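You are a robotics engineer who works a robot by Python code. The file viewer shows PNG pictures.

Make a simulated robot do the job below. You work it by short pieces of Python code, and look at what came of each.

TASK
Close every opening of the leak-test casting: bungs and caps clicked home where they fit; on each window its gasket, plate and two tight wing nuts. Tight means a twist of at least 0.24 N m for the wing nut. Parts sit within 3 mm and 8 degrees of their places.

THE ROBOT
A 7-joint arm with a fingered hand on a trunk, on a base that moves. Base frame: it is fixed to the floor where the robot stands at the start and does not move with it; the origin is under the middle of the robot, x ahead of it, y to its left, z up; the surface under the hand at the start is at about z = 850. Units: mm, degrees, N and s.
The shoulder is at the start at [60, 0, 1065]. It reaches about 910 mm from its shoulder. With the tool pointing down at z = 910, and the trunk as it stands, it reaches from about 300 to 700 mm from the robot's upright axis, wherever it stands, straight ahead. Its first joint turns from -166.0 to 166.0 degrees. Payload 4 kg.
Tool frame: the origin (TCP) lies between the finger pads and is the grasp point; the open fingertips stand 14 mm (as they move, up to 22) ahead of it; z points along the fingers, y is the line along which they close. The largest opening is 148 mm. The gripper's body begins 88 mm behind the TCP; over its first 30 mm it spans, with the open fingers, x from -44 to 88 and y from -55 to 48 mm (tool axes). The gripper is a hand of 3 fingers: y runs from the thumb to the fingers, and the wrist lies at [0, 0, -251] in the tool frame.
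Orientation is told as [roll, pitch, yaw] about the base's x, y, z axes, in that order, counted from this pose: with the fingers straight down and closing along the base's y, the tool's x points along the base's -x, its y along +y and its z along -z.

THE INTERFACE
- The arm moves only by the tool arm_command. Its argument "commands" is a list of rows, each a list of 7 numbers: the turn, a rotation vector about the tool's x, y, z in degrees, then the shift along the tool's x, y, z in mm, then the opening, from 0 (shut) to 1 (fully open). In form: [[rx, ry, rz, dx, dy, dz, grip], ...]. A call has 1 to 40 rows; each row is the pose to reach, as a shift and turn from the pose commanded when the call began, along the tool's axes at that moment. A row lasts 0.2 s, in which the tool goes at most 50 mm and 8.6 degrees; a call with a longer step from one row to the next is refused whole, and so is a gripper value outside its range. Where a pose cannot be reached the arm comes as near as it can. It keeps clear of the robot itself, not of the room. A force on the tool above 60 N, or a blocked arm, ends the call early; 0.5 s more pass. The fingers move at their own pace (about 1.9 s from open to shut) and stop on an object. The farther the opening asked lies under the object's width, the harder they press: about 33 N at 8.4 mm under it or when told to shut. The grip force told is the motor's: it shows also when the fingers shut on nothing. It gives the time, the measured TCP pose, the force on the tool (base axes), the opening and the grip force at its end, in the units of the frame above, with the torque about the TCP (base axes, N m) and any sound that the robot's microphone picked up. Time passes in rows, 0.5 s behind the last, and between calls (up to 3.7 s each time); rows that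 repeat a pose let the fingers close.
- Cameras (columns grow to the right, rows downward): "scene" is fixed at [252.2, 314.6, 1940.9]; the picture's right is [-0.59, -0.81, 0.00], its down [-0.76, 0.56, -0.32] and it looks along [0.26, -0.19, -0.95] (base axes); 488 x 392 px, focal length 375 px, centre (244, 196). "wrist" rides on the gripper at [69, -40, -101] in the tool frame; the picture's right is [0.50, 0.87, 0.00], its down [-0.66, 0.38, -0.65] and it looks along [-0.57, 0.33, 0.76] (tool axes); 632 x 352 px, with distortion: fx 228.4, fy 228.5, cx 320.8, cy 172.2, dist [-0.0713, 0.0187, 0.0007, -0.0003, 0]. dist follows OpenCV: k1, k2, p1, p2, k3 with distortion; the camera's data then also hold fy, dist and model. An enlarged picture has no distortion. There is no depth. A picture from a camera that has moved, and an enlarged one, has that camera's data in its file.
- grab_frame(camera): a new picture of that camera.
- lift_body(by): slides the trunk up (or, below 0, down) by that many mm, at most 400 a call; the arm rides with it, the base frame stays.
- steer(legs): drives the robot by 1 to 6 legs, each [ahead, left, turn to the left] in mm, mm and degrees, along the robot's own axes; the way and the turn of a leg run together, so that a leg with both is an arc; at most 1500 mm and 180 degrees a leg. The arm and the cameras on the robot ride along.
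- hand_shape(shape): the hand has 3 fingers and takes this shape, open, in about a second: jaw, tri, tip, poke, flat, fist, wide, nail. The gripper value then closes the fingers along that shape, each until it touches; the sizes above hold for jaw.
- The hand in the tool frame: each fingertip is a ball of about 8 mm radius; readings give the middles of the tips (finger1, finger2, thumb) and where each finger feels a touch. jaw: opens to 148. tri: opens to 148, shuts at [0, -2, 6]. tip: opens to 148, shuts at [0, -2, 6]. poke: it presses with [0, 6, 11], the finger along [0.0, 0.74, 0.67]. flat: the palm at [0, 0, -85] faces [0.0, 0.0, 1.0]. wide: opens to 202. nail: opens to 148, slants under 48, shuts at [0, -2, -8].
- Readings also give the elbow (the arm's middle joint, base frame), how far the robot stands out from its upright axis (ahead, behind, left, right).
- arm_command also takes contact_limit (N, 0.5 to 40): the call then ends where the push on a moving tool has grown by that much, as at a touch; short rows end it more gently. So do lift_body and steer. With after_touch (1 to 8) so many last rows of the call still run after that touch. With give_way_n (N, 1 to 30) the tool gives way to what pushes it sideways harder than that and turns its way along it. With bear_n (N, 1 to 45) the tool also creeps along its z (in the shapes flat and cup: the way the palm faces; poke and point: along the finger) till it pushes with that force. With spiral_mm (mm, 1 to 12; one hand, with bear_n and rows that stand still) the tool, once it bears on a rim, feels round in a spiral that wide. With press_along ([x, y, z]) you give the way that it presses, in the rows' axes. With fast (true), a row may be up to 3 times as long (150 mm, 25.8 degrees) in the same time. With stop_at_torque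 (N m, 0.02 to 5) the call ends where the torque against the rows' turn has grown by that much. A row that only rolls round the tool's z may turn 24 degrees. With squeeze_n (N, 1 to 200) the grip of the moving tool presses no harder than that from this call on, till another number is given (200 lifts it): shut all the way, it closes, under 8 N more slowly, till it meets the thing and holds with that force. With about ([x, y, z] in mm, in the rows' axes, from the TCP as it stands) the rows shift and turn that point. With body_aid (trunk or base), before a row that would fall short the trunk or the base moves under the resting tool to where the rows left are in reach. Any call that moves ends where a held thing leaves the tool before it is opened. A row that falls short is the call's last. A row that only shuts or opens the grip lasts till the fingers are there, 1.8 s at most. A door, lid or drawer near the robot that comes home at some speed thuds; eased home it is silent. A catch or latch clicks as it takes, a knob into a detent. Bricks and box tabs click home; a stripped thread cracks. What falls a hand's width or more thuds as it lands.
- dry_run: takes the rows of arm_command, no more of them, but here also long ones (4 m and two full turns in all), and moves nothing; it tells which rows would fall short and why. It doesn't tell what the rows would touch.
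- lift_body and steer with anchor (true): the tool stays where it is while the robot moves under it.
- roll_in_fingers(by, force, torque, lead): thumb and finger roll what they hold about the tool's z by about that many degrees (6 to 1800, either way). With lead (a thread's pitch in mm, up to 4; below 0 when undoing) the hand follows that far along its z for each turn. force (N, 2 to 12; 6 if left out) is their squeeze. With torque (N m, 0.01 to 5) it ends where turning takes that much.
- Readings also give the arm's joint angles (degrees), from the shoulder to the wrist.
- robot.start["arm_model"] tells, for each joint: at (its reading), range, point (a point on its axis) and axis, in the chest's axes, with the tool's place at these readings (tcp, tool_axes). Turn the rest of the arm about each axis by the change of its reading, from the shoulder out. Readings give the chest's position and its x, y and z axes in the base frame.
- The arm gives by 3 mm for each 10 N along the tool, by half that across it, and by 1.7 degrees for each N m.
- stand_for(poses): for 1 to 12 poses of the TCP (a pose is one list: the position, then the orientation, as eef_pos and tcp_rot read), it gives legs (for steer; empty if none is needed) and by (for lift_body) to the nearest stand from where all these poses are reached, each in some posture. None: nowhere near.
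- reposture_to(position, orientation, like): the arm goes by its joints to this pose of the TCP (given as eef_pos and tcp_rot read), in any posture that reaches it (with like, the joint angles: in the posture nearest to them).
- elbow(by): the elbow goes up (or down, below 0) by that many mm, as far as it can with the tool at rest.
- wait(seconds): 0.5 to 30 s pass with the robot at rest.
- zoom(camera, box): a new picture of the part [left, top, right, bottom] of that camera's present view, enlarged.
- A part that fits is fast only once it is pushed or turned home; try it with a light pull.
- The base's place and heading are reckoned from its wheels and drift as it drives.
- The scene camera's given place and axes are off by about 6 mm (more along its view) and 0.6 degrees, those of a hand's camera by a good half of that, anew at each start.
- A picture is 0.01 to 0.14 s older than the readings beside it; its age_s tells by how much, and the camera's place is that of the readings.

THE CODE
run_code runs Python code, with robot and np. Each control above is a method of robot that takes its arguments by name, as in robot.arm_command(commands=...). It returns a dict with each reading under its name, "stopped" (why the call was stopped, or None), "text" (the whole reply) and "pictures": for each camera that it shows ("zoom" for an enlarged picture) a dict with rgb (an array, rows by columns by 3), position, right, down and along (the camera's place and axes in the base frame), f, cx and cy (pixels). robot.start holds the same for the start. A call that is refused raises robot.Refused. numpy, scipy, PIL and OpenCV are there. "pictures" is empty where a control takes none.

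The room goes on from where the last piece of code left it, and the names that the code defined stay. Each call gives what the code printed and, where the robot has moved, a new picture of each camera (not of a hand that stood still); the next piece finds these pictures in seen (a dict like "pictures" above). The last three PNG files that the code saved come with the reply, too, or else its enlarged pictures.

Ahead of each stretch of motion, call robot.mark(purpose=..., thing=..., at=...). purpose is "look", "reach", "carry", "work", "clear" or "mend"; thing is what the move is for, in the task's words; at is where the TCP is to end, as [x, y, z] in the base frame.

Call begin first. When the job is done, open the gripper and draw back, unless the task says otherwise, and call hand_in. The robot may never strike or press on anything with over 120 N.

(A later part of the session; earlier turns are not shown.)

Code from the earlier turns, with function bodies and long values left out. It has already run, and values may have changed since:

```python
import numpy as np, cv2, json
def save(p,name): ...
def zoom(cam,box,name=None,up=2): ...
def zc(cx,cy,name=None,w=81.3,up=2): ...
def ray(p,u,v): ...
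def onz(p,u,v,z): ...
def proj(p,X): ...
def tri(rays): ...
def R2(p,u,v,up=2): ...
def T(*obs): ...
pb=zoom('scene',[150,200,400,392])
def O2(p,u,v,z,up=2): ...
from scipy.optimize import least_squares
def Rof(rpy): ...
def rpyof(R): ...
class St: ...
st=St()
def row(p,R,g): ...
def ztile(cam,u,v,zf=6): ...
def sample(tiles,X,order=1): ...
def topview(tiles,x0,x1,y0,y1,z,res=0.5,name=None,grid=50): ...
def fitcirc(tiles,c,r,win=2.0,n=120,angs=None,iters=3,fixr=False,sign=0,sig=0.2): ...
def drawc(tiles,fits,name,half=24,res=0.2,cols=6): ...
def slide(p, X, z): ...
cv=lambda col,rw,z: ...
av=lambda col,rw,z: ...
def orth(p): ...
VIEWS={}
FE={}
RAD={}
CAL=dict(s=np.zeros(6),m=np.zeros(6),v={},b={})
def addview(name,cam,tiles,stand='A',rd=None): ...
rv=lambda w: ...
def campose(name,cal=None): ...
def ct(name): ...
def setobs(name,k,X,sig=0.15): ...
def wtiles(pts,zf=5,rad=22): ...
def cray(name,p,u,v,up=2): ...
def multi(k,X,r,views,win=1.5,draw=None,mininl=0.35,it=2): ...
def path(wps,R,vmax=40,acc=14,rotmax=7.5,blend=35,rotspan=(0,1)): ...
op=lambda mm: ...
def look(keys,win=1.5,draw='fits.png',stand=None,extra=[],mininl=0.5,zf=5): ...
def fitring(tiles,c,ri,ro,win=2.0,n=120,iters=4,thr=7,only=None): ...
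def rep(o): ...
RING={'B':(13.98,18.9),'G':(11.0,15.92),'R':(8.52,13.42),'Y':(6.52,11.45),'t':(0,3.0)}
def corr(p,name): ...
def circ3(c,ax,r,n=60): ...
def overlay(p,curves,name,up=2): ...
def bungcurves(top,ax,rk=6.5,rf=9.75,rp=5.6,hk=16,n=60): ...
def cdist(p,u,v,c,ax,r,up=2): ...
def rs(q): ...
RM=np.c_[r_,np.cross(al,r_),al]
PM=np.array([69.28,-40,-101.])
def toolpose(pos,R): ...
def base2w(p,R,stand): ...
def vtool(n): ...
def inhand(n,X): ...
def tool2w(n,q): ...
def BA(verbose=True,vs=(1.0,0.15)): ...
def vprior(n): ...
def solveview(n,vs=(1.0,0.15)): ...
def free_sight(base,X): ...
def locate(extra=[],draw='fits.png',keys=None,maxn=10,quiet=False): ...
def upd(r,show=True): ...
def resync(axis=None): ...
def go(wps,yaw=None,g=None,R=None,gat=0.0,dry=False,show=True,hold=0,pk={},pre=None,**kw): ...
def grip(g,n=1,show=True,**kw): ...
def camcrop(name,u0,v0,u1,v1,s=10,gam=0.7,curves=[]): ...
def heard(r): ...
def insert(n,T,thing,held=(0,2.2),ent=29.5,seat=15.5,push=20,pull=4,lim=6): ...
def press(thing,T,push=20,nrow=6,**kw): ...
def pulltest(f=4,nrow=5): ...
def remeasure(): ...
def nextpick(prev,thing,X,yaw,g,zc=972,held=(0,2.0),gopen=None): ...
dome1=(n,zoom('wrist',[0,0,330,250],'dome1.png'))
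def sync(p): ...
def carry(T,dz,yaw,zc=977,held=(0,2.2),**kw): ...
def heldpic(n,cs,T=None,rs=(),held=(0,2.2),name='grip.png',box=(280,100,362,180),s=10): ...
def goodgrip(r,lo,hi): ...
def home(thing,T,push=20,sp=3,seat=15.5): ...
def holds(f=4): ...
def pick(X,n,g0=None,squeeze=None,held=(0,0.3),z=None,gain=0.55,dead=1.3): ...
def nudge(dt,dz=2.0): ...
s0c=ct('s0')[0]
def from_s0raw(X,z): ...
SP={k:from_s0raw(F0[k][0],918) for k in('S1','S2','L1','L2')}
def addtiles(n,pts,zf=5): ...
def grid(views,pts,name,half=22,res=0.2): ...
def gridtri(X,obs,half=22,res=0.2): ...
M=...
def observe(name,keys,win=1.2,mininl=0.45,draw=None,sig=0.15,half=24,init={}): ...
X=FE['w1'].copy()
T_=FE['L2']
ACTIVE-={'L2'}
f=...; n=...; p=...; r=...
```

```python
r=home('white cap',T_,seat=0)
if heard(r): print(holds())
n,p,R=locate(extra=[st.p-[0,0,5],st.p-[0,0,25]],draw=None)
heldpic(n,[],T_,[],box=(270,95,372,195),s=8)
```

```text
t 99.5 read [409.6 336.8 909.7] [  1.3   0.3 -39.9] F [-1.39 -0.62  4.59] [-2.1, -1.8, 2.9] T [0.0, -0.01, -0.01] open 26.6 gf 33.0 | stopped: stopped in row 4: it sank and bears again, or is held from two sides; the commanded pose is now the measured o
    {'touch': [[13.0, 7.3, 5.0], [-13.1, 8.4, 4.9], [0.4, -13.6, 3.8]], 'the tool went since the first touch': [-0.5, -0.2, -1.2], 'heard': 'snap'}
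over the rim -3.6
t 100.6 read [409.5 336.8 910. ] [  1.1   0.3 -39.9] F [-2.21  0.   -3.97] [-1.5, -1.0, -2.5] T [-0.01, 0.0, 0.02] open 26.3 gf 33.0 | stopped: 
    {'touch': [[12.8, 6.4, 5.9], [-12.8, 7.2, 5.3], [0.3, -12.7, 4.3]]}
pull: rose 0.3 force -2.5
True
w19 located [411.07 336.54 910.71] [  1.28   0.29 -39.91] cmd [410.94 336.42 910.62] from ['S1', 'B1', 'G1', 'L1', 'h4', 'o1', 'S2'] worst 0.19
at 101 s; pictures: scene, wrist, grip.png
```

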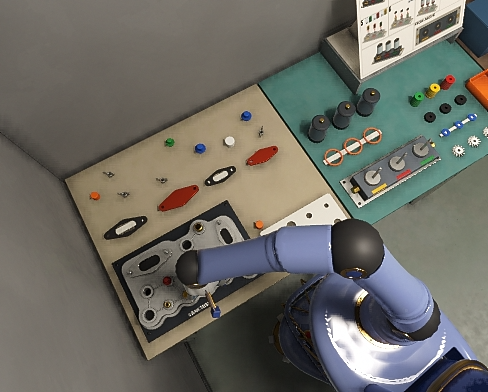

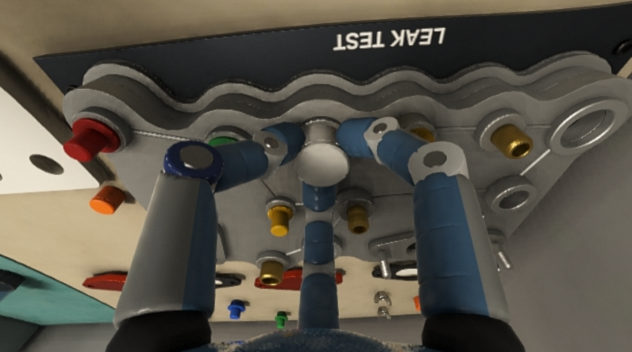

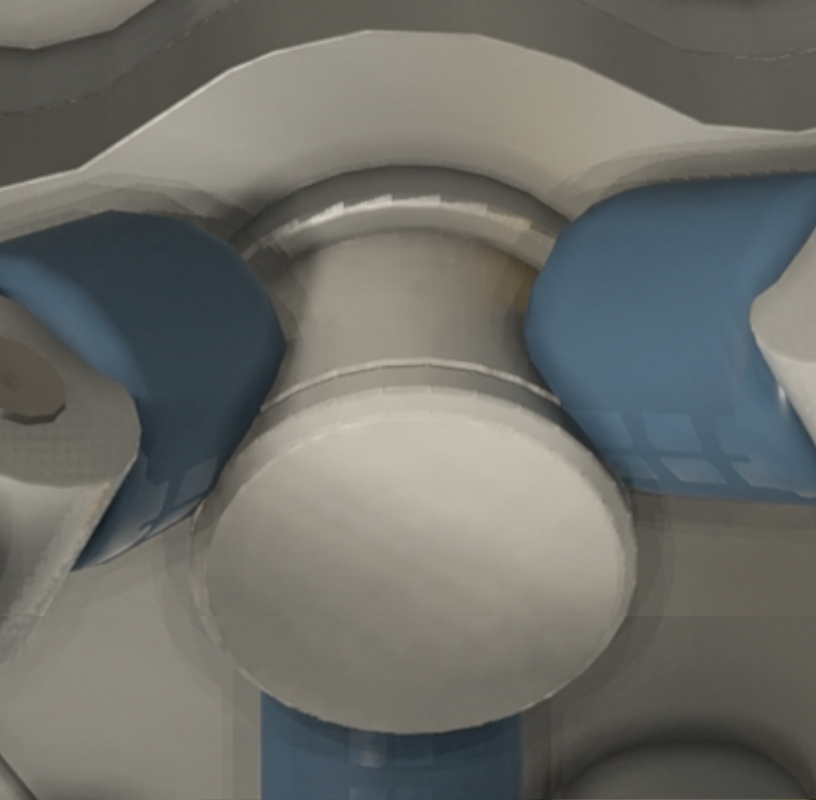

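```python
X=FE['o1'].copy();ACTIVE-={'o1'}
st.p=(st.p+p)/2;st.R=Rof([1.2,0.3,-39.9])
r=nextpick('white cap','orange cap',[X[0],X[1],871],-35,op(35),held=(0,0.3),zc=962,gopen=op(44))
n,p,R=locate(extra=[X],draw=None)
f=fitcirc(ct(n),X,11.1,win=2);print(f,'cap in hand',inhand(n,f['c']),inhand(n,X))
heldpic(n,[],X,[11.1],box=(260,100,382,200),s=6)
```

```text
t 104.6 read [458.5 111.1 872.2] [  0.2   0.  -35. ] F [ 2.1 -0.8  1.1] [2.1, -0.8, 1.1] T [-0.02, 0.0, 0.04] open 34.7 gf 0.1 | stopped: 
    {'touch': [None, None, [4.7, -32.1, 9.3]]}
w20 located [459.23 112.22 871.71] [  0.22   0.   -34.9 ] cmd [459.3  112.15 871.  ] from ['h4', 'h3'] worst 0.02
{'c': array([459.46, 112.41, 872.34]), 'r': np.float64(11.01864549975769), 'inl': np.float64(0.8833333333333333), 'rms': 0.1045000092311427} cap in hand [-0.08  0.29 -0.63] [-0.1   0.29 -0.63]
at 105 s; pictures: scene, wrist, grip.png
```

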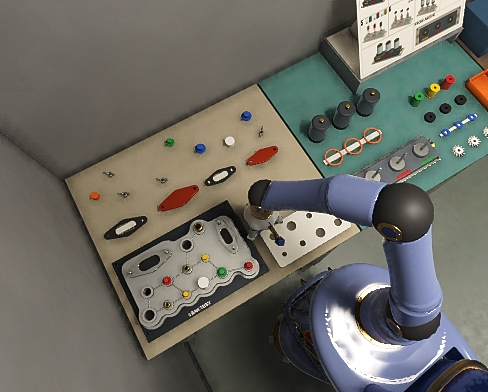

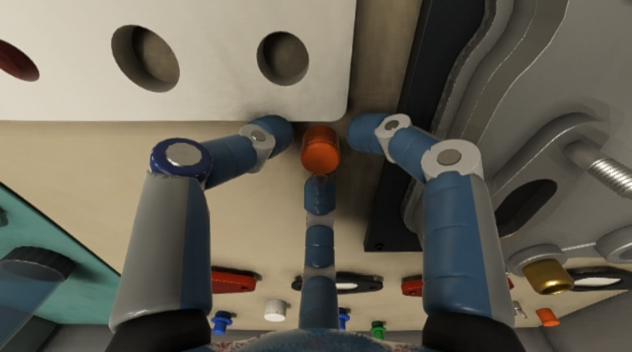

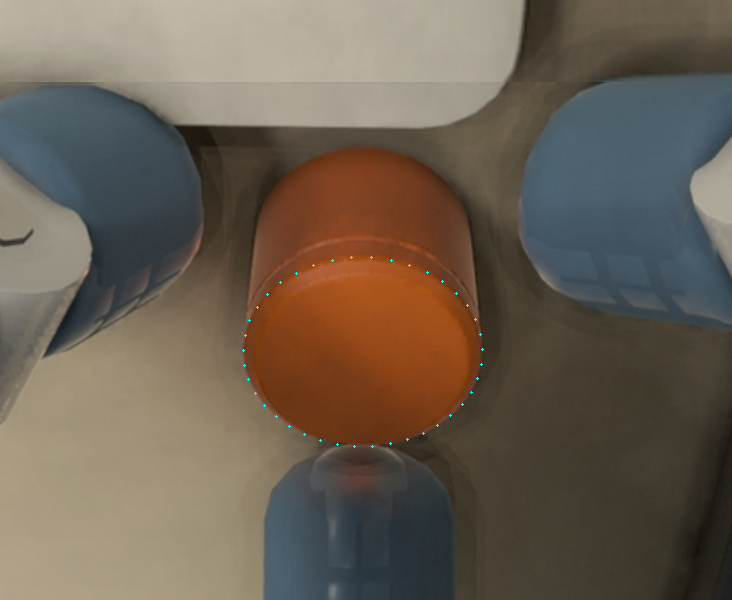

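```python
r=grip(0)
T_=FE['S2'];ACTIVE-={'S2'}
if goodgrip(r,15,25):
    robot.mark(purpose='carry',thing='orange cap',at=[float(T_[0]),float(T_[1]),float(T_[2])])
    r=carry(T_,26,-35,held=(0,0.7),zc=972)
    n,p,R=locate(extra=[st.p-[0,0,5],st.p-[0,0,25]],draw=None)
    print('spigot in hand',inhand(n,T_))
    f=fitcirc(ct(n),tool2w(n,[0,0,-1]),11.1,win=2.5);print(f,inhand(n,f['c']))
    heldpic(n,[(-1,11.1),(20,11.1)],T_,[4.7,7],held=(0,0.7),box=(270,95,372,195),s=8)
```

```text
t 106.1 read [458.5 111.2 871.9] [  0.4   0.  -35. ] F [0.21 0.09 0.27] [0.9, 0.7, -0.3] T [-0.04, 0.0, -0.02] open 18.7 gf 23.0 | stopped: 
    {'touch': [[9.4, 4.1, 4.3], [-9.2, 7.3, 3.9], [-0.9, -8.8, 4.1]]}
grip ok [[13.2, 7.0, 4.5], [-12.9, 10.0, 5.1], [-0.9, -14.4, 3.9]]
t 109.0 read [469.3 352.7 949. ] [  0.3   0.  -35. ] F [-0.2  0.   0.6] [-0.2, 0.0, 0.6] T [0.04, -0.02, -0.04] open 19.1 gf 32.9 | stopped: 
    {'touch': [[7.4, 5.1, 4.3], [-10.3, 6.3, 5.2], [-0.1, -9.5, 4.1]]}
w21 located [470.34 353.23 948.97] [  0.26  -0.06 -34.95] cmd [469.08 352.81 946.49] from ['S1', 'tD', 'G1', 'B1', 'L1', 'B2'] worst 0.31
spigot in hand [ 0.82 -0.49 28.47]
{'c': array([474.11, 352.68, 949.97]), 'r': np.float64(11.128324306308324), 'inl': np.float64(0.625), 'rms': 0.10009786389930561} [-3.41  1.71 -0.99]
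at 109 s; pictures: scene, wrist, grip.png
```

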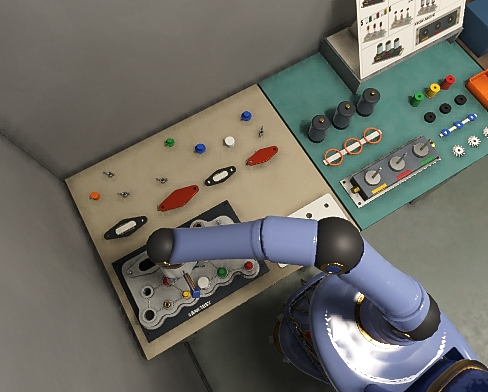

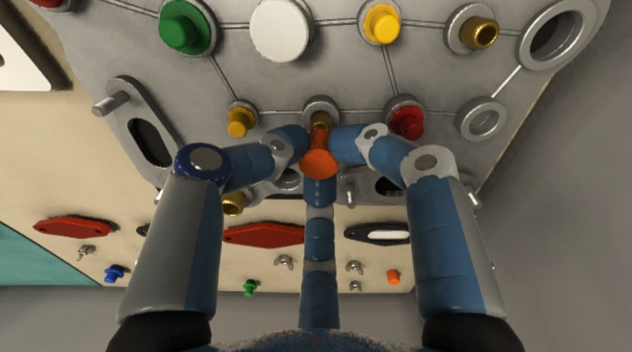

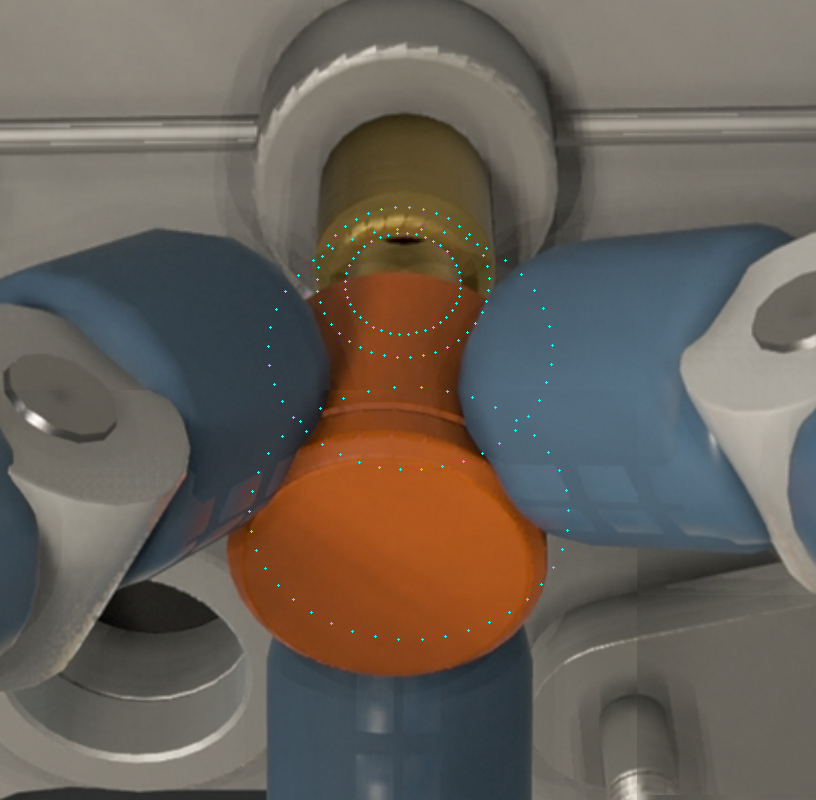

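```python
nudge([2.1,-1.0],5)
r=home('orange cap',T_,seat=0)
if heard(r): print(holds())
n,p,R=locate(extra=[st.p-[0,0,5],st.p-[0,0,25]],draw=None)
heldpic(n,[],T_,[],box=(270,95,372,195),s=8)
```

```text
t 113.4 read [467.4 354.3 920.9] [ -0.1  -1.9 -34.8] F [0.78 0.25 4.67] [-1.7, -1.8, 2.8] T [-0.05, -0.01, -0.05] open 19.6 gf 32.7 | stopped: stopped in row 4: it sank and bears again, or is held from two sides; the commanded pose is now the measured o
    {'touch': [[7.4, 5.1, 3.4], [-11.4, 6.1, 3.6], [-0.7, -10.3, 4.4]], 'the tool went since the first touch': [0.1, 0.6, -1.0], 'heard': 'snap'}
over the rim -0.3
t 114.6 read [467.4 354.2 921.3] [ -0.1  -1.9 -34.8] F [-1.04 -0.93 -4.41] [-2.2, -0.9, -5.1] T [-0.03, 0.03, -0.06] open 19.8 gf 32.6 | stopped: 
    {'touch': [[8.1, 5.9, 2.5], [-10.6, 5.9, 4.0], [-0.8, -10.2, 3.5]]}
pull: rose 0.4 force -5.1
True
w22 located [468.14 354.23 920.42] [ -0.08  -1.9  -34.83] cmd [468.83 354.01 922.57] from ['S1', 'tD', 'G1', 'B2', 'B1'] worst 0.02
at 115 s; pictures: scene, wrist, grip.png
```

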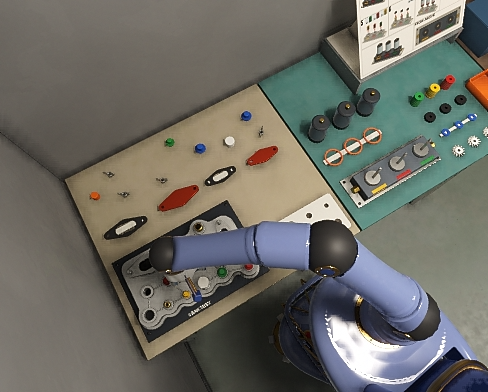

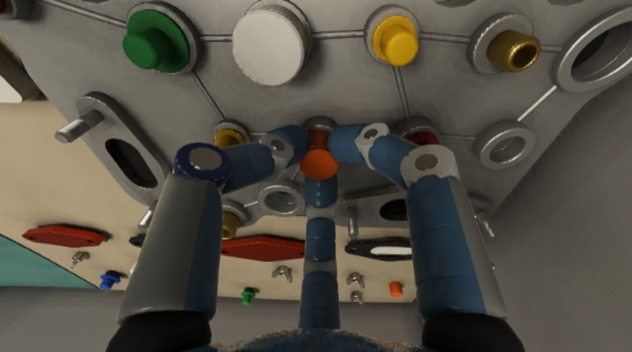

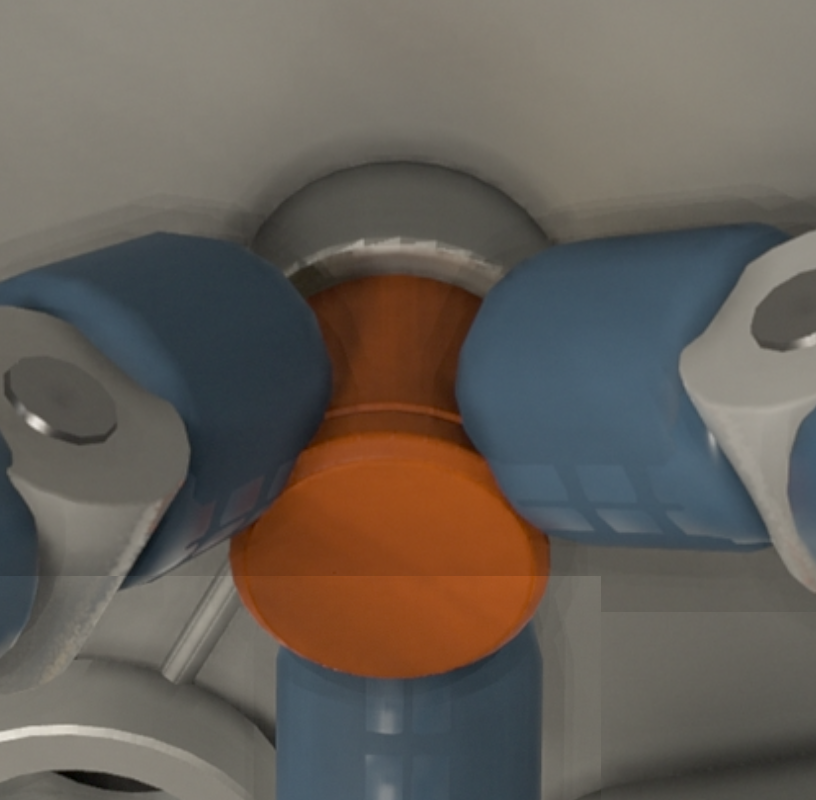

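```python
dn,dp=dome1;dp=corr(dp,dn)
sil=[(443,60),(470,130),(487,250),(470,335),(460,385),(420,445),(370,495),(300,548),(240,580),(150,612),(70,630),(0,636)]
zs=np.arange(600,961,20)
print('z   ',zs)
for u,v in sil:
    o,d=R2(dp,u,v);Q=o+d[None]*((zs-o[2])/d[2])[:,None];rr=np.hypot(Q[:,0],Q[:,1]);i=rr.argmin();print((u,v),rr.round().astype(int),Q[i].round())
s_now=robot.grab_frame(camera='scene')['pictures']['scene']
pz=zoom('scene',[300,250,450,370],'dome2.png')
print(st.last['stands out'],st.last['chest position'])
```

```text
z    [600 620 640 660 680 700 720 740 760 780 800 820 840 860 880 900 920 940 960]
(443, 60) [ 91 102 114 126 139 152 164 177 190 203 216 229 242 256 269 282 295 308 322] [ 90.  -6. 600.]
(470, 130) [106 115 124 134 145 156 168 180 192 204 217 230 243 256 269 282 295 308 322] [100. -37. 600.]
(487, 250) [147 148 149 153 158 165 173 182 191 202 214 226 238 251 264 278 292 306 320] [ 101. -107.  600.]
(470, 335) [195 187 181 177 175 175 178 182 188 197 206 217 229 243 256 271 286 302 318] [ 132. -114.  680.]
(460, 385) [234 222 211 202 195 191 188 189 192 197 204 214 225 238 252 267 283 299 316] [ 148. -116.  720.]
(420, 445) [298 278 260 244 229 216 206 199 195 195 198 204 214 226 240 256 274 293 313] [ 167. -102.  780.]
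(370, 495) [372 346 321 297 274 254 235 220 207 199 196 197 203 213 227 244 264 286 309] [ 157. -116.  800.]
(300, 548) [479 445 412 379 347 317 288 261 238 218 203 194 193 198 210 228 250 275 303] [ 163. -102.  840.]
(240, 580) [568 528 488 449 411 373 337 303 270 242 217 199 189 188 197 214 237 266 298] [162. -95. 860.]
(150, 612) [693 644 597 549 502 456 410 366 323 283 246 215 191 179 180 195 220 252 290] [ 128. -125.  860.]
(70, 630) [796 741 687 633 579 526 474 422 371 323 277 235 200 176 169 179 205 241 283] [ 133. -104.  880.]
(0, 636) [869 810 751 693 634 576 519 462 406 352 299 251 208 176 160 167 193 232 278] [ 112. -115.  880.]
[526.0, 285.0, 414.0, 261.0] [1.2, 0.2, 1064.2]
at 115 s; pictures: dome2.png
```

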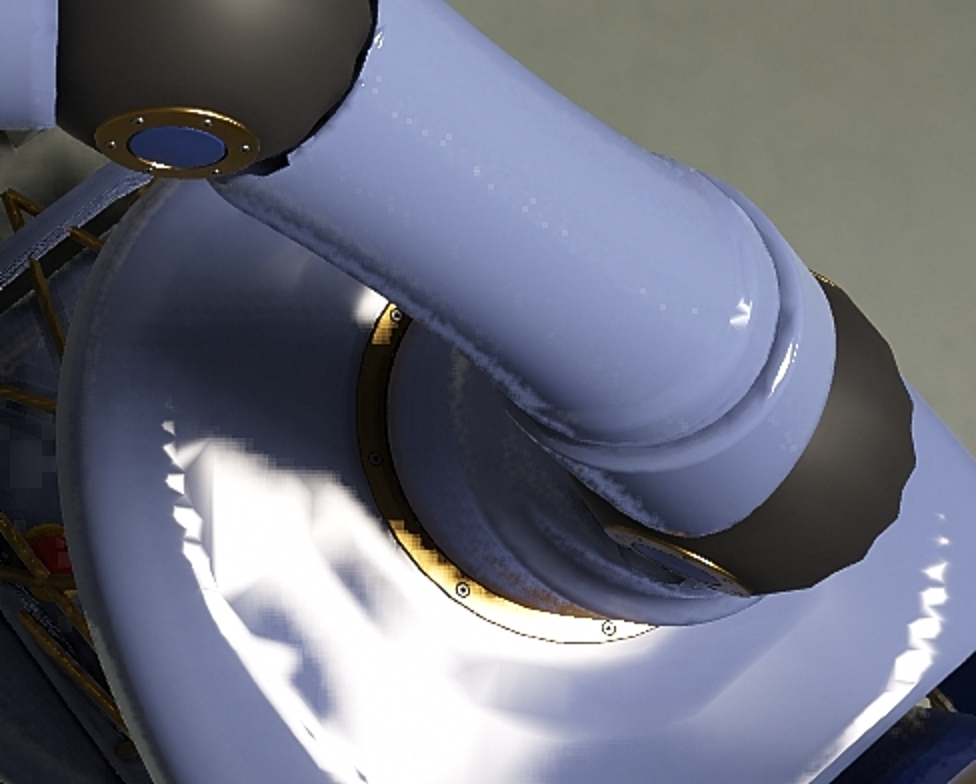

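```python
avc=lambda col,rw,z:from_s0raw([900-rw*.6,590-col*.6,865],z)
s0t=ct('s0')
for k,(c,rw,z,r_) in dict(g2=(682,112,865.8,14.05),b1=(1103,225,865.8,17),b2=(791,237,865.8,17),w2=(942,292,872.2,15.1),o2=(213,135,872.2,11.1)).items():
    f=fitcirc(s0t,avc(c,rw,z),r_,win=1.5);FE[k]=f['c'];RAD[k]=f['r'];setobs('s0',k,f['c']);print(k,f)
HO=dict(gL1=(165,360),gL2=(346,393),pL1=(459,394),pL2=(643,406),gS1=(718,420),gS2=(857,435),pS1=(964,455),pS2=(1104,471))
for k,(c,rw) in HO.items():
    f=fitcirc(s0t,avc(c,rw,865 if k[0]=='g' else 869),4.6,win=1.2);FE[k]=f['c'];RAD[k]=f['r'];print(k,f)
NU=dict(nA=(332,81),nB=(339,222),nC=(534,271),nD=(1110,351))
for k,(c,rw) in NU.items(): FE[k]=avc(c,rw,862);print(k,FE[k])
E=[avc(30,955,851),avc(1180,1038,851)];print('edge',E)
addtiles(n,[FE[k] for k in('nA','nB','nC','gL1','gL2','pL1','pL2','o2','g2','b2')])
grid(['s0',n],{k:FE[k] for k in('nA','nB','nC','nD','gL1','pL1')},'sp.png',half=24)
```

```text
g2 {'c': array([843.88, 178.58, 865.8 ]), 'r': np.float64(13.922752139433356), 'inl': np.float64(0.7333333333333333), 'rms': 0.11005613796024685}
b1 {'c': array([777.15, -74.02, 865.8 ]), 'r': np.float64(16.908533094072798), 'inl': np.float64(0.7833333333333333), 'rms': 0.11090262366329202}
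b2 {'c': array([769.16, 112.95, 865.8 ]), 'r': np.float64(16.889508559603712), 'inl': np.float64(0.8916666666666667), 'rms': 0.10288689633695927}
w2 {'c': array([733.08,  24.18, 872.2 ]), 'r': np.float64(14.987428958592632), 'inl': np.float64(0.8916666666666667), 'rms': 0.11680972596504026}
o2 {'c': array([826.31, 458.56, 872.2 ]), 'r': np.float64(11.035439209616237), 'inl': np.float64(0.8), 'rms': 0.08491404067355957}
gL1 {'c': array([694.39, 487.77, 865.  ]), 'r': np.float64(4.296294646312633), 'inl': np.float64(0.6583333333333333), 'rms': 0.11301206296550151}
gL2 {'c': array([675.25, 379.68, 865.  ]), 'r': np.float64(4.751608747185556), 'inl': np.float64(0.775), 'rms': 0.10061892279651824}
pL1 {'c': array([673.02, 312.47, 869.  ]), 'r': np.float64(4.848898619169371), 'inl': np.float64(1.0), 'rms': 0.1253326285606016}
pL2 {'c': array([666.07, 202.65, 869.  ]), 'r': np.float64(4.848290004591907), 'inl': np.float64(0.9666666666666667), 'rms': 0.11300594038286636}
gS1 {'c': array([658.78, 157.  , 865.  ]), 'r': np.float64(4.024616290564937), 'inl': np.float64(0.7666666666666667), 'rms': 0.11367770251626907}
gS2 {'c': array([650.77,  73.34, 865.  ]), 'r': np.float64(4.835130916423606), 'inl': np.float64(0.825), 'rms': 0.09928252617973479}
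pS1 {'c': array([637.35,  10.45, 869.  ]), 'r': np.float64(4.783644879685377), 'inl': np.float64(0.8916666666666667), 'rms': 0.09494870849503767}
pS2 {'c': array([627.18, -72.91, 869.  ]), 'r': np.float64(4.805192985066059), 'inl': np.float64(0.9833333333333333), 'rms': 0.09594042232334576}
nA [864.31 388.65 862.  ]
nB [779.15 384.28 862.  ]
nC [749.8  267.02 862.  ]
nD [702.18 -79.33 862.  ]
edge [array([338.83, 571.18, 851.  ]), array([ 289.47, -124.98,  851.  ])]
at 115 s; pictures: sp.png
```

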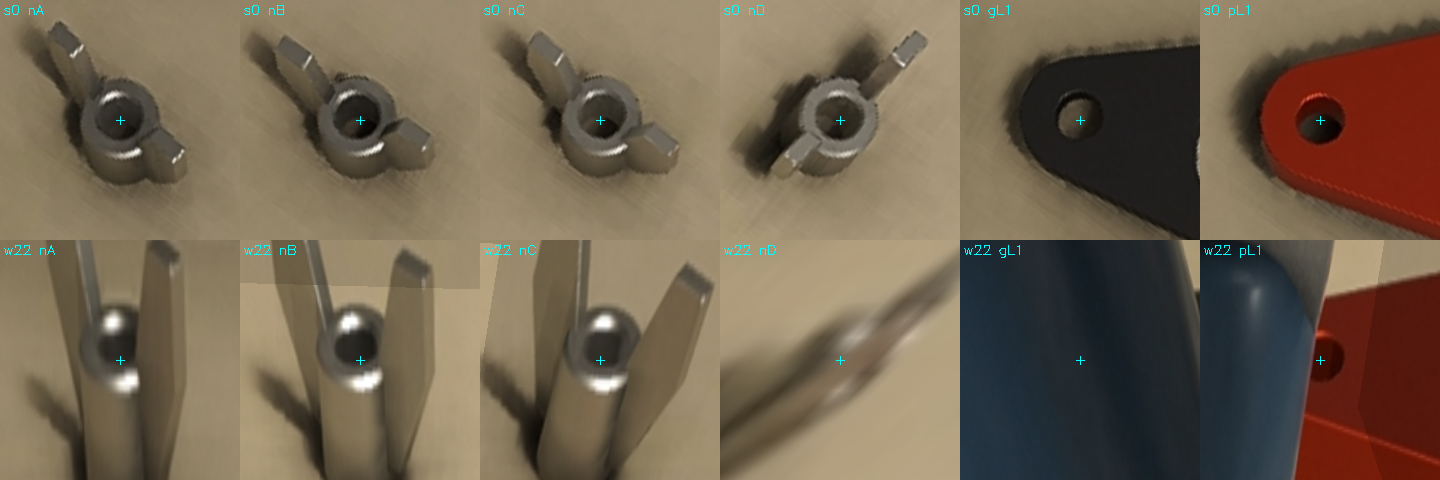

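```python
pzc=corr(pz,'s0')
outer=[(357,405),(381,515),(452,600),(540,640),(620,638),(387,303)];inner=[(388,405),(410,505),(470,578),(560,617),(400,325)]
for nm,L in(('outer',outer),('inner',inner)):
    def f(q): return [np.hypot(*(O2(pzc,u,v,q[0])[:2]-[61,0]))-q[1] for u,v in L]
    s=least_squares(f,[900,90]);print(nm,s.x,s.fun)
for z in(880,900):
    P_=np.array([O2(pzc,u,v,z)[:2] for u,v in outer]);s=least_squares(lambda q:np.hypot(*(P_-q[:2]).T)-q[2],[60,0,90]);print(z,s.x)
print('dome outline z=820',[O2(pzc,u,v,820)[:2].round().tolist() for u,v in[(160,185),(95,265),(60,380),(62,500),(95,630),(160,780)]])
# table edge from the first tiles
im=topview(s0t,240,360,-140,590,851,0.6,'edge.png')
TG=dict(nA=FE['nA']+[0,0,5],nB=FE['nB']+[0,0,5],nD=FE['nD']+[0,0,5],g2=FE['g2']+[0,0,15],b1=FE['b1']+[0,0,15],o2=FE['o2']-[0,0,2],w2=FE['w2']-[0,0,2],b2=FE['b2']+[0,0,15])
def lean(S,X,D=652):
    h=np.hypot(*(X[:2]-S[:2]))
    for a in np.arange(0,40,0.5):
        if np.hypot(h-251*np.sin(np.radians(a)),X[2]+251*np.cos(np.radians(a))-S[2])<=D: return float(a)
for S in [(210,219,965),(215,250,965),(205,250,965),(220,290,965),(135,250,1100)]:
    print(S,{k:lean(np.array(S),X) for k,X in TG.items()})
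```

```text
outer [901.91  80.58] [-0.65  0.51  0.79  0.52 -0.43 -0.75]
inner [913.52  71.95] [-1.15 -0.17  0.1  -0.45  1.67]
880 [56.56 -4.81 81.05]
900 [60.31  1.21 79.51]
dome outline z=820 [[227.0, 47.0], [217.0, 93.0], [189.0, 137.0], [150.0, 168.0], [101.0, 189.0], [40.0, 205.0]]
(210, 219, 965) {'nA': 9.5, 'nB': 0.0, 'nD': 0.0, 'g2': 1.5, 'b1': 2.0, 'o2': 6.5, 'w2': 0.0, 'b2': 0.0}
(215, 250, 965) {'nA': 7.0, 'nB': 0.0, 'nD': 0.0, 'g2': 1.0, 'b1': 4.5, 'o2': 3.0, 'w2': 0.0, 'b2': 0.0}
(205, 250, 965) {'nA': 9.0, 'nB': 0.0, 'nD': 0.0, 'g2': 3.0, 'b1': 6.5, 'o2': 5.5, 'w2': 0.0, 'b2': 0.0}
(220, 290, 965) {'nA': 4.5, 'nB': 0.0, 'nD': 0.0, 'g2': 1.0, 'b1': 8.0, 'o2': 0.0, 'w2': 0.0, 'b2': 0.0}
(135, 250, 1100) {'nA': 21.5, 'nB': 1.5, 'nD': 1.0, 'g2': 14.5, 'b1': 16.0, 'o2': 16.5, 'w2': 0.0, 'b2': 0.0}
at 115 s; pictures: edge.png
```

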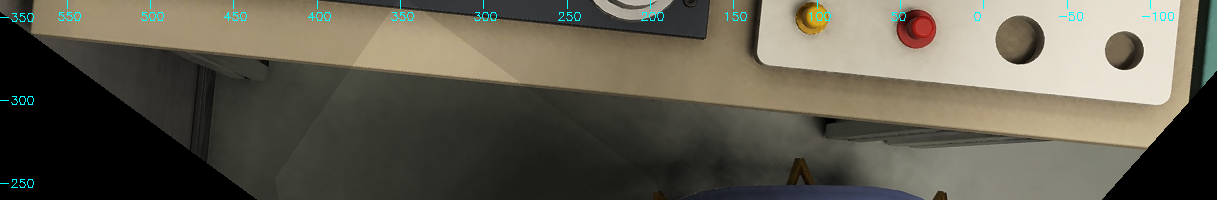

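```python
b=VIEWS['w13']['tiles'][-1]
def toolray(u,v):
    K=np.array([[228.4,0,320.8],[0,228.5,172.2],[0,0,1]]);x,y=cv2.undistortPoints(np.array([[[u,v]]],float),K,np.array(b['dist']))[0,0]
    R=RM@rv(CAL['m'][3:]);return PM+RM@CAL['m'][:3],R@np.array([x,y,1])
def onfinger(u,v,az,off=0):
    o,d=toolray(u,v);e=np.array([np.cos(np.radians(az)),np.sin(np.radians(az)),0]);nn=np.array([-e[1],e[0],0]);nn*=np.sign(nn@o)
    X=o+d*(off-o@nn)/(d@nn);return round(X@e,1),round(X[2],1)
print('shut: joint discs',onfinger(417,165,30,11),onfinger(366,135,30,9),onfinger(218,168,270,11),onfinger(291,150,270,9),'root',onfinger(470,340,30,0))
print('open 32:',onfinger(447,157,30,11),onfinger(389,126,30,9),onfinger(183,156,270,11))
print('open 148:',onfinger(505,153,30,11),onfinger(487,92,30,9))
# wall corner as a vertical line
zc_=zoom('scene',[0,110,110,200],'corner.png')
zw=zoom('wrist',[360,250,470,335],'corner_w.png')
zh=zoom('scene',[135,225,225,310],'hand.png')
```

```text
shut: joint discs (np.float64(43.6), np.float64(-44.0)) (np.float64(29.7), np.float64(-11.7)) (np.float64(43.8), np.float64(-46.0)) (np.float64(20.2), np.float64(-17.0)) root (np.float64(38.7), np.float64(-89.7))
open 32: (np.float64(52.6), np.float64(-45.6)) (np.float64(40.5), np.float64(-12.8)) (np.float64(54.6), np.float64(-46.6))
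open 148: (np.float64(65.8), np.float64(-52.2)) (np.float64(78.0), np.float64(-19.3))
at 115 s; pictures: corner.png, corner_w.png, hand.png
```

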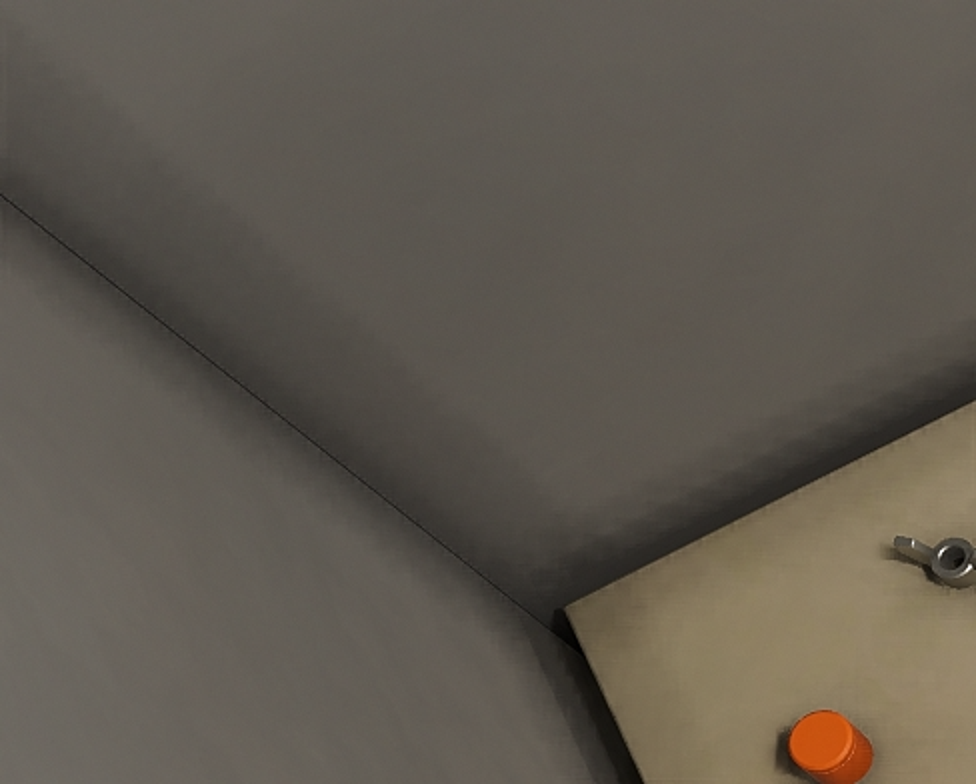

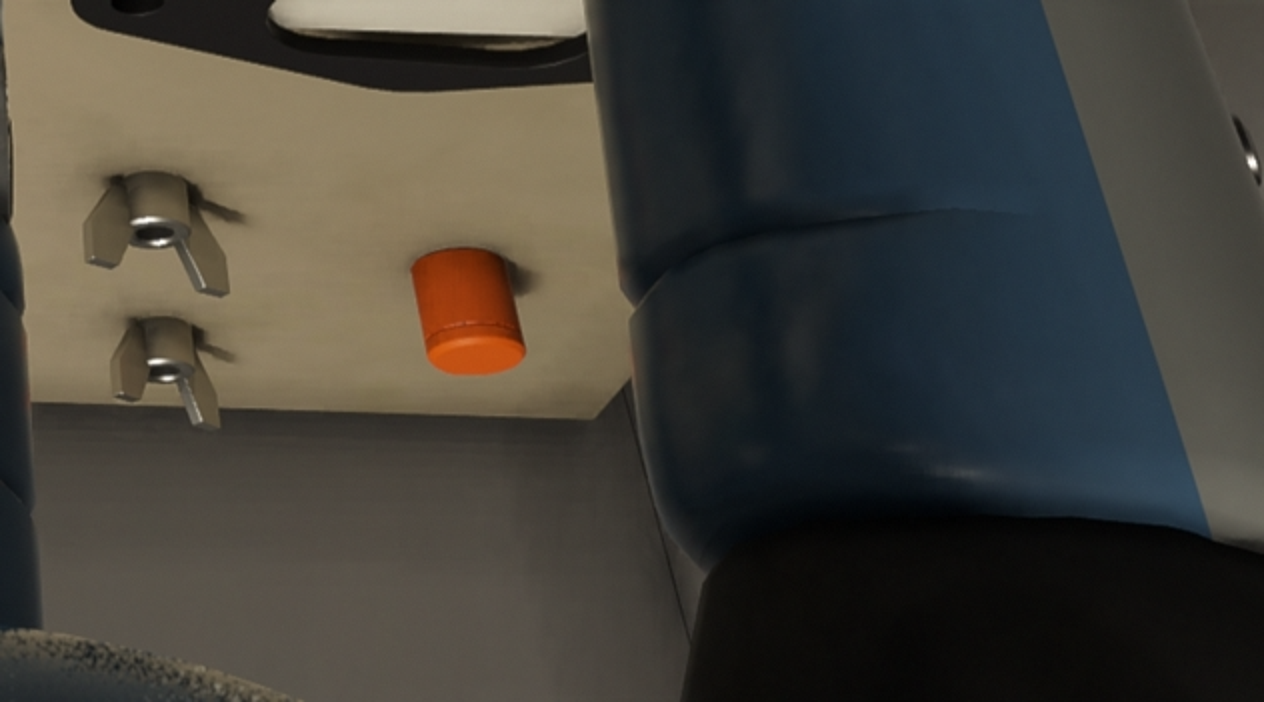

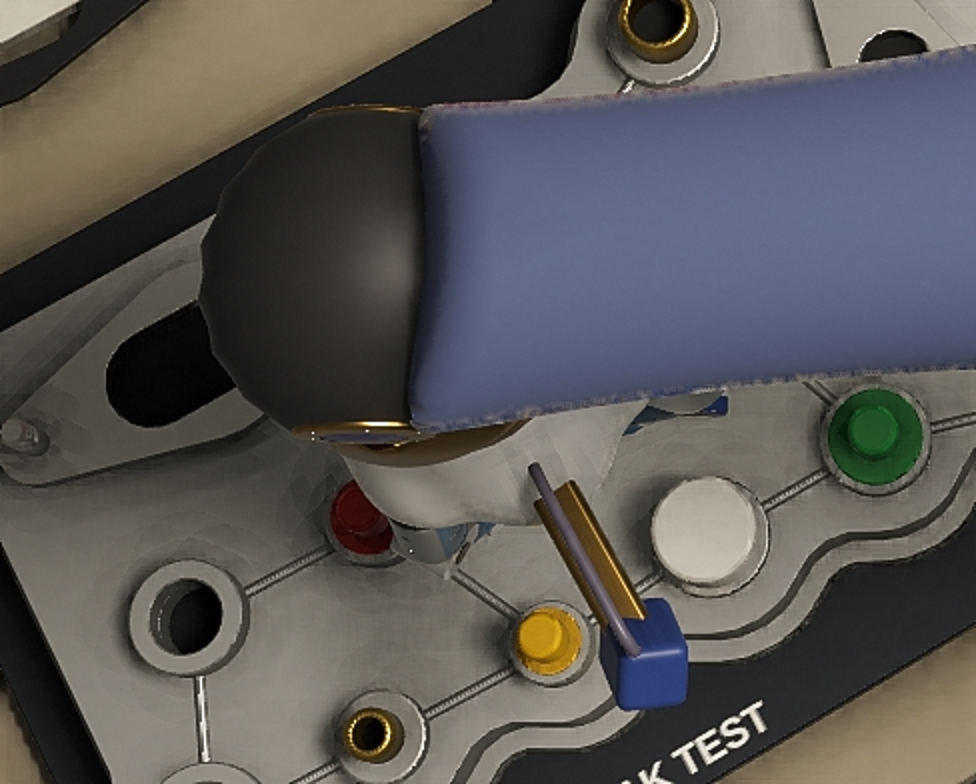

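```python
a=corr(zc_,'s0');w=corr(zw,n)
def hline(p,pts):
    ds=[R2(p,u,v)[1][:2] for u,v in pts];ds=[d/np.linalg.norm(d) for d in ds];print(np.degrees([np.arctan2(d[1],d[0]) for d in ds]));return p['position'][:2],np.mean(ds,0)
o1,d1=hline(a,[(0,195),(585,658)]);o2,d2=hline(w,[(626,385),(690,645)])
t=np.linalg.solve(np.c_[d1,-d2],o2-o1);print('corner',o1+t[0]*d1)
print('table corner',tri([R2(a,566,606),R2(w,594,419)]))
print('wall foot',[from_s0raw(O2(pb,u,v,0),0) for u,v in[(140,592),(235,780)]])
print('nut B: hub top',tri([R2(w,155,236),(s0c['position'],(FE['nB']-s0c['position'])/np.linalg.norm(FE['nB']-s0c['position']))]))
for nm,uv in dict(hubbase_near=(155,172),wingR_top=(213,292),wingR_out=(229,262),wingL_top=(101,266),wingL_out=(85,228)).items(): print(nm,[O2(w,*uv,z) for z in(851,862,872)])
r=robot.stand_for(poses=[[700,225,875,0,0,-60]]);print(r['text'])
```

```text
[16.95 16.93]
[16.11 15.98]
corner [981.91 534.61]
table corner (array([935.54, 510.38, 852.39]), [0.4110858960806848, 0.4110858960806904])
wall foot [array([366.97, 587.25,   0.  ]), array([126.66, 610.45,   0.  ])]
nut B: hub top (array([778.11, 384.61, 864.13]), [0.4621093777281757, 0.46210937772826083])
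hubbase_near [array([776.34, 386.22, 851.  ]), array([751.  , 384.76, 862.  ]), array([727.97, 383.43, 872.  ])]
wingR_top [array([845.49, 401.87, 851.  ]), array([815.64, 399.39, 862.  ]), array([788.51, 397.13, 872.  ])]
wingR_out [array([826.91, 404.94, 851.  ]), array([798.27, 402.26, 862.  ]), array([772.24, 399.82, 872.  ])]
wingL_top [array([828.53, 374.11, 851.  ]), array([799.79, 373.44, 862.  ]), array([773.66, 372.82, 872.  ])]
wingL_out [array([806.04, 370.42, 851.  ]), array([778.76, 369.98, 862.  ]), array([753.97, 369.59, 872.  ])]
legs: [[150.0, 225.0, 0.0]]
by: -100.0
at 115 s; pictures: scene, wrist
```

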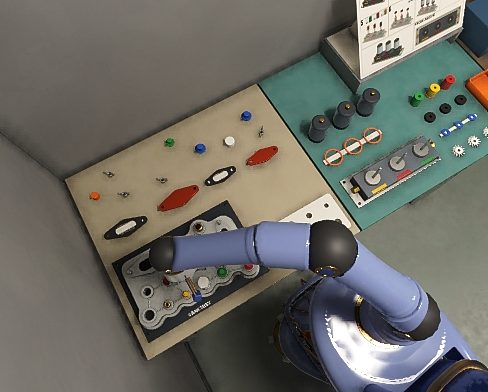

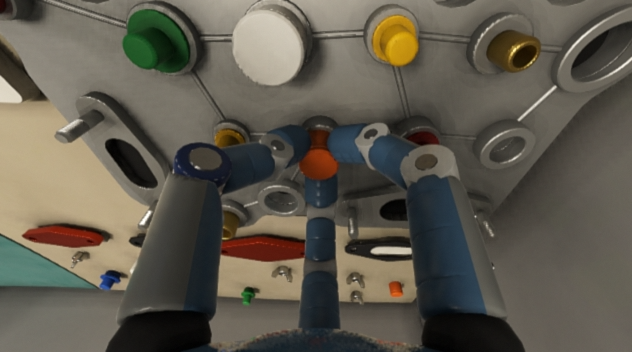

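```python
st.p=(st.p+p)/2;st.R=Rof([-0.1,-1.9,-34.8])
robot.mark(purpose='clear',thing='orange cap',at=[470,354,980])
grip(op(36),show=False)
robot.mark(purpose='reach',thing='white cap',at=[733,24,870])
r=go([[st.p[0],st.p[1],1010],[520,-110,1090]],yaw=-55,g=op(46),gat=0.2,pk=dict(blend=60,vmax=45,rotspan=(0.1,0.9)))
r=upd(robot.lift_body(by=-100));print(r['text'])
print(robot.stand_for(poses=[[700,225,875,0,0,-60]])['text'])
```

```text
t 120.4 read [ 517.1 -111.  1087.8] [  0.2   0.6 -54.8] F [-0.7 -0.4 -0.3] [-0.7, -0.4, -0.3] T [-0.01, -0.02, -0.03] open 46.4 gf 0.0 | stopped: 
t 122.2 read [ 517.4 -109.2  987.9] [  0.2   0.5 -54.8] F [-0.3 -0.5 -0.6] [-0.3, -0.5, -0.6] T [0.03, 0.01, -0.01] open 46.4 gf 0.0 | stopped: 
t: 122.2
eef_pos: [517.4, -109.2, 987.9]
tcp_rot: [0.2, 0.5, -54.8]
wrist_force: [-0.3, -0.5, -0.6]
torque: [0.03, 0.01, -0.01]
opening: 46.4
gripper_force: 0.0
shape: tip
fingertips: [[27.0, 16.5, 6.2], [-27.4, 15.1, 7.3], [0.2, -30.8, 6.3]]
joint angles: [22.7, 19.9, 12.1, 82.3, -3.7, 78.4, -45.7]
elbow: [200.2, -48.9, 1270.3]
trunk travel left (down, up): [-400.0, 190.0]
robot x, y, heading: [-1.9, 0.7, -0.3]
stands out: [584.0, 285.0, 328.0, 261.0]
chest position: [-0.4, -0.1, 963.9]
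chest axes: [[1.0, 0.0, -0.0001], [0.0, 1.0, 0.0], [0.0001, 0.0, 1.0]]
legs: [[150.0, 225.0, 0.0]]
by: 0.0
at 122 s; pictures: scene, wrist
```

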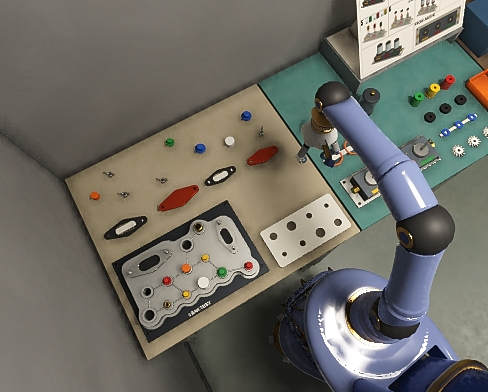

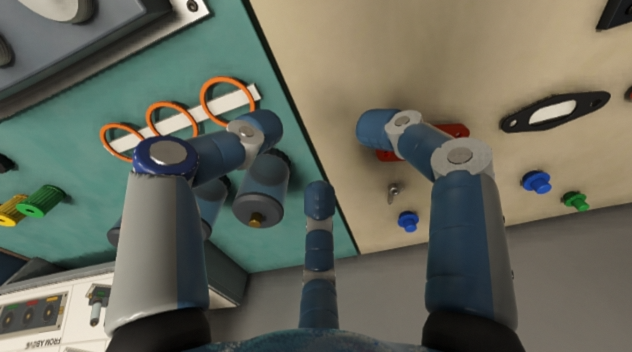

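```python
tiles1=[ztile('scene',u,v) for u,v in[(165,300),(165,255),(225,280),(215,235),(300,235),(330,215),(275,255)]]
addview('s1','scene',tiles1)
topview(ct('s1'),335,605,160,560,905,0.33,'top_cast.png')
o=observe('s1',['h1','h2','h3','h4'],win=1.5);rep(o)
FAR=['b1','b2','g2','w2','o2','gS1','gS2','pS1','pS2','gL1','gL2','pL1','pL2']
for k in FAR: setobs('s0',k,FE[k],0.2)
n,p,R=locate(keys=['h1'],extra=[FE[k] for k in('b1','b2','g2','gS1','gS2','nD')],draw=None)
grid(['s0',n],{k:FE[k] for k in('b1','b2','g2','gS1','gS2','nD')},'sp.png',half=24)
```

```text
h1 1.00 [-0.01  0.  ] 0 11.48
   h2 1.00 [-0.04 -0.  ] 0 14.52
   h3 0.99 [-0.03  0.  ] 0 14.51
   h4 0.99 [-0.03  0.04] 0 11.5
w23 located [ 518.4  -108.96  988.07] [  0.2    0.37 -54.85] cmd [ 520. -110. 1090.] from [] worst 0.00
at 122 s; pictures: top_cast.png, sp.png
```

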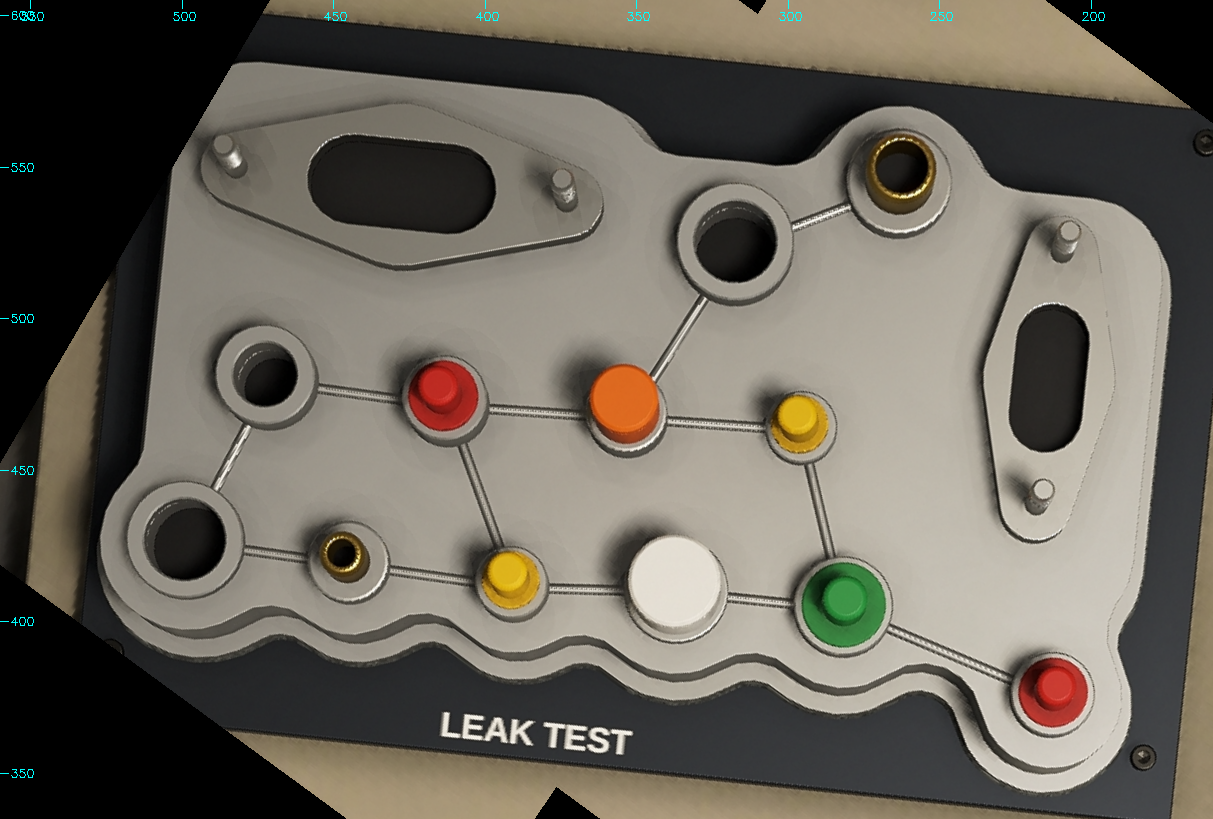

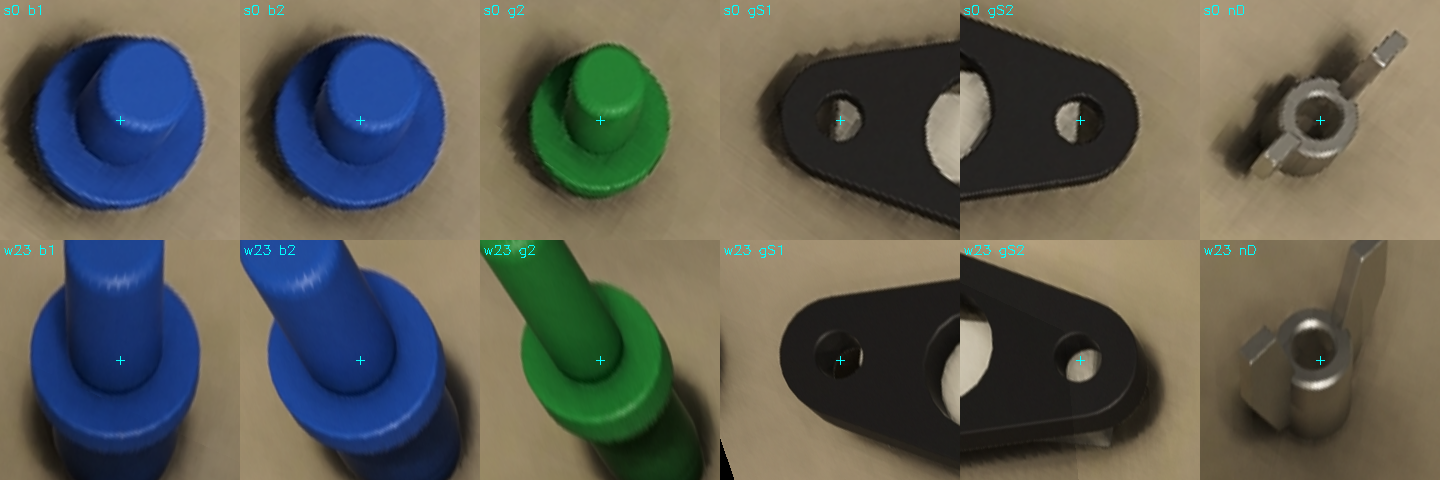

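```python
robot.mark(purpose='reach',thing='white cap',at=[665,131,988])
r=upd(robot.steer(legs=[[25,165,0],[121,75,0]]));print(r['text'])
zoom('scene',[190,240,340,360],'gap.png')
```

```text
t 124.9 read [660.3 119.3 987.3] [  0.2   0.4 -55.2] F [ 0.7 -0.7  0.2] [0.7, -0.7, 0.2] T [-0.01, 0.02, 0.01] open 46.4 gf 0.1 | stopped: 
t: 124.9
eef_pos: [660.3, 119.3, 987.3]
tcp_rot: [0.2, 0.4, -55.2]
wrist_force: [0.7, -0.7, 0.2]
torque: [-0.01, 0.02, 0.01]
opening: 46.4
gripper_force: 0.1
shape: tip
fingertips: [[27.0, 16.5, 6.2], [-27.4, 15.1, 7.3], [0.2, -30.8, 6.3]]
joint angles: [22.7, 19.9, 12.1, 82.4, -3.7, 78.4, -45.6]
elbow: [344.2, 182.0, 1271.4]
trunk travel left (down, up): [-400.0, 190.0]
robot x, y, heading: [146.3, 226.7, -0.1]
stands out: [583.0, 339.0, 328.0, 328.0]
chest position: [144.3, 231.1, 964.2]
chest axes: [[1.0, -0.0039, 0.0004], [0.0039, 1.0, 0.0001], [-0.0004, -0.0001, 1.0]]
at 125 s; pictures: scene, wrist, gap.png
```

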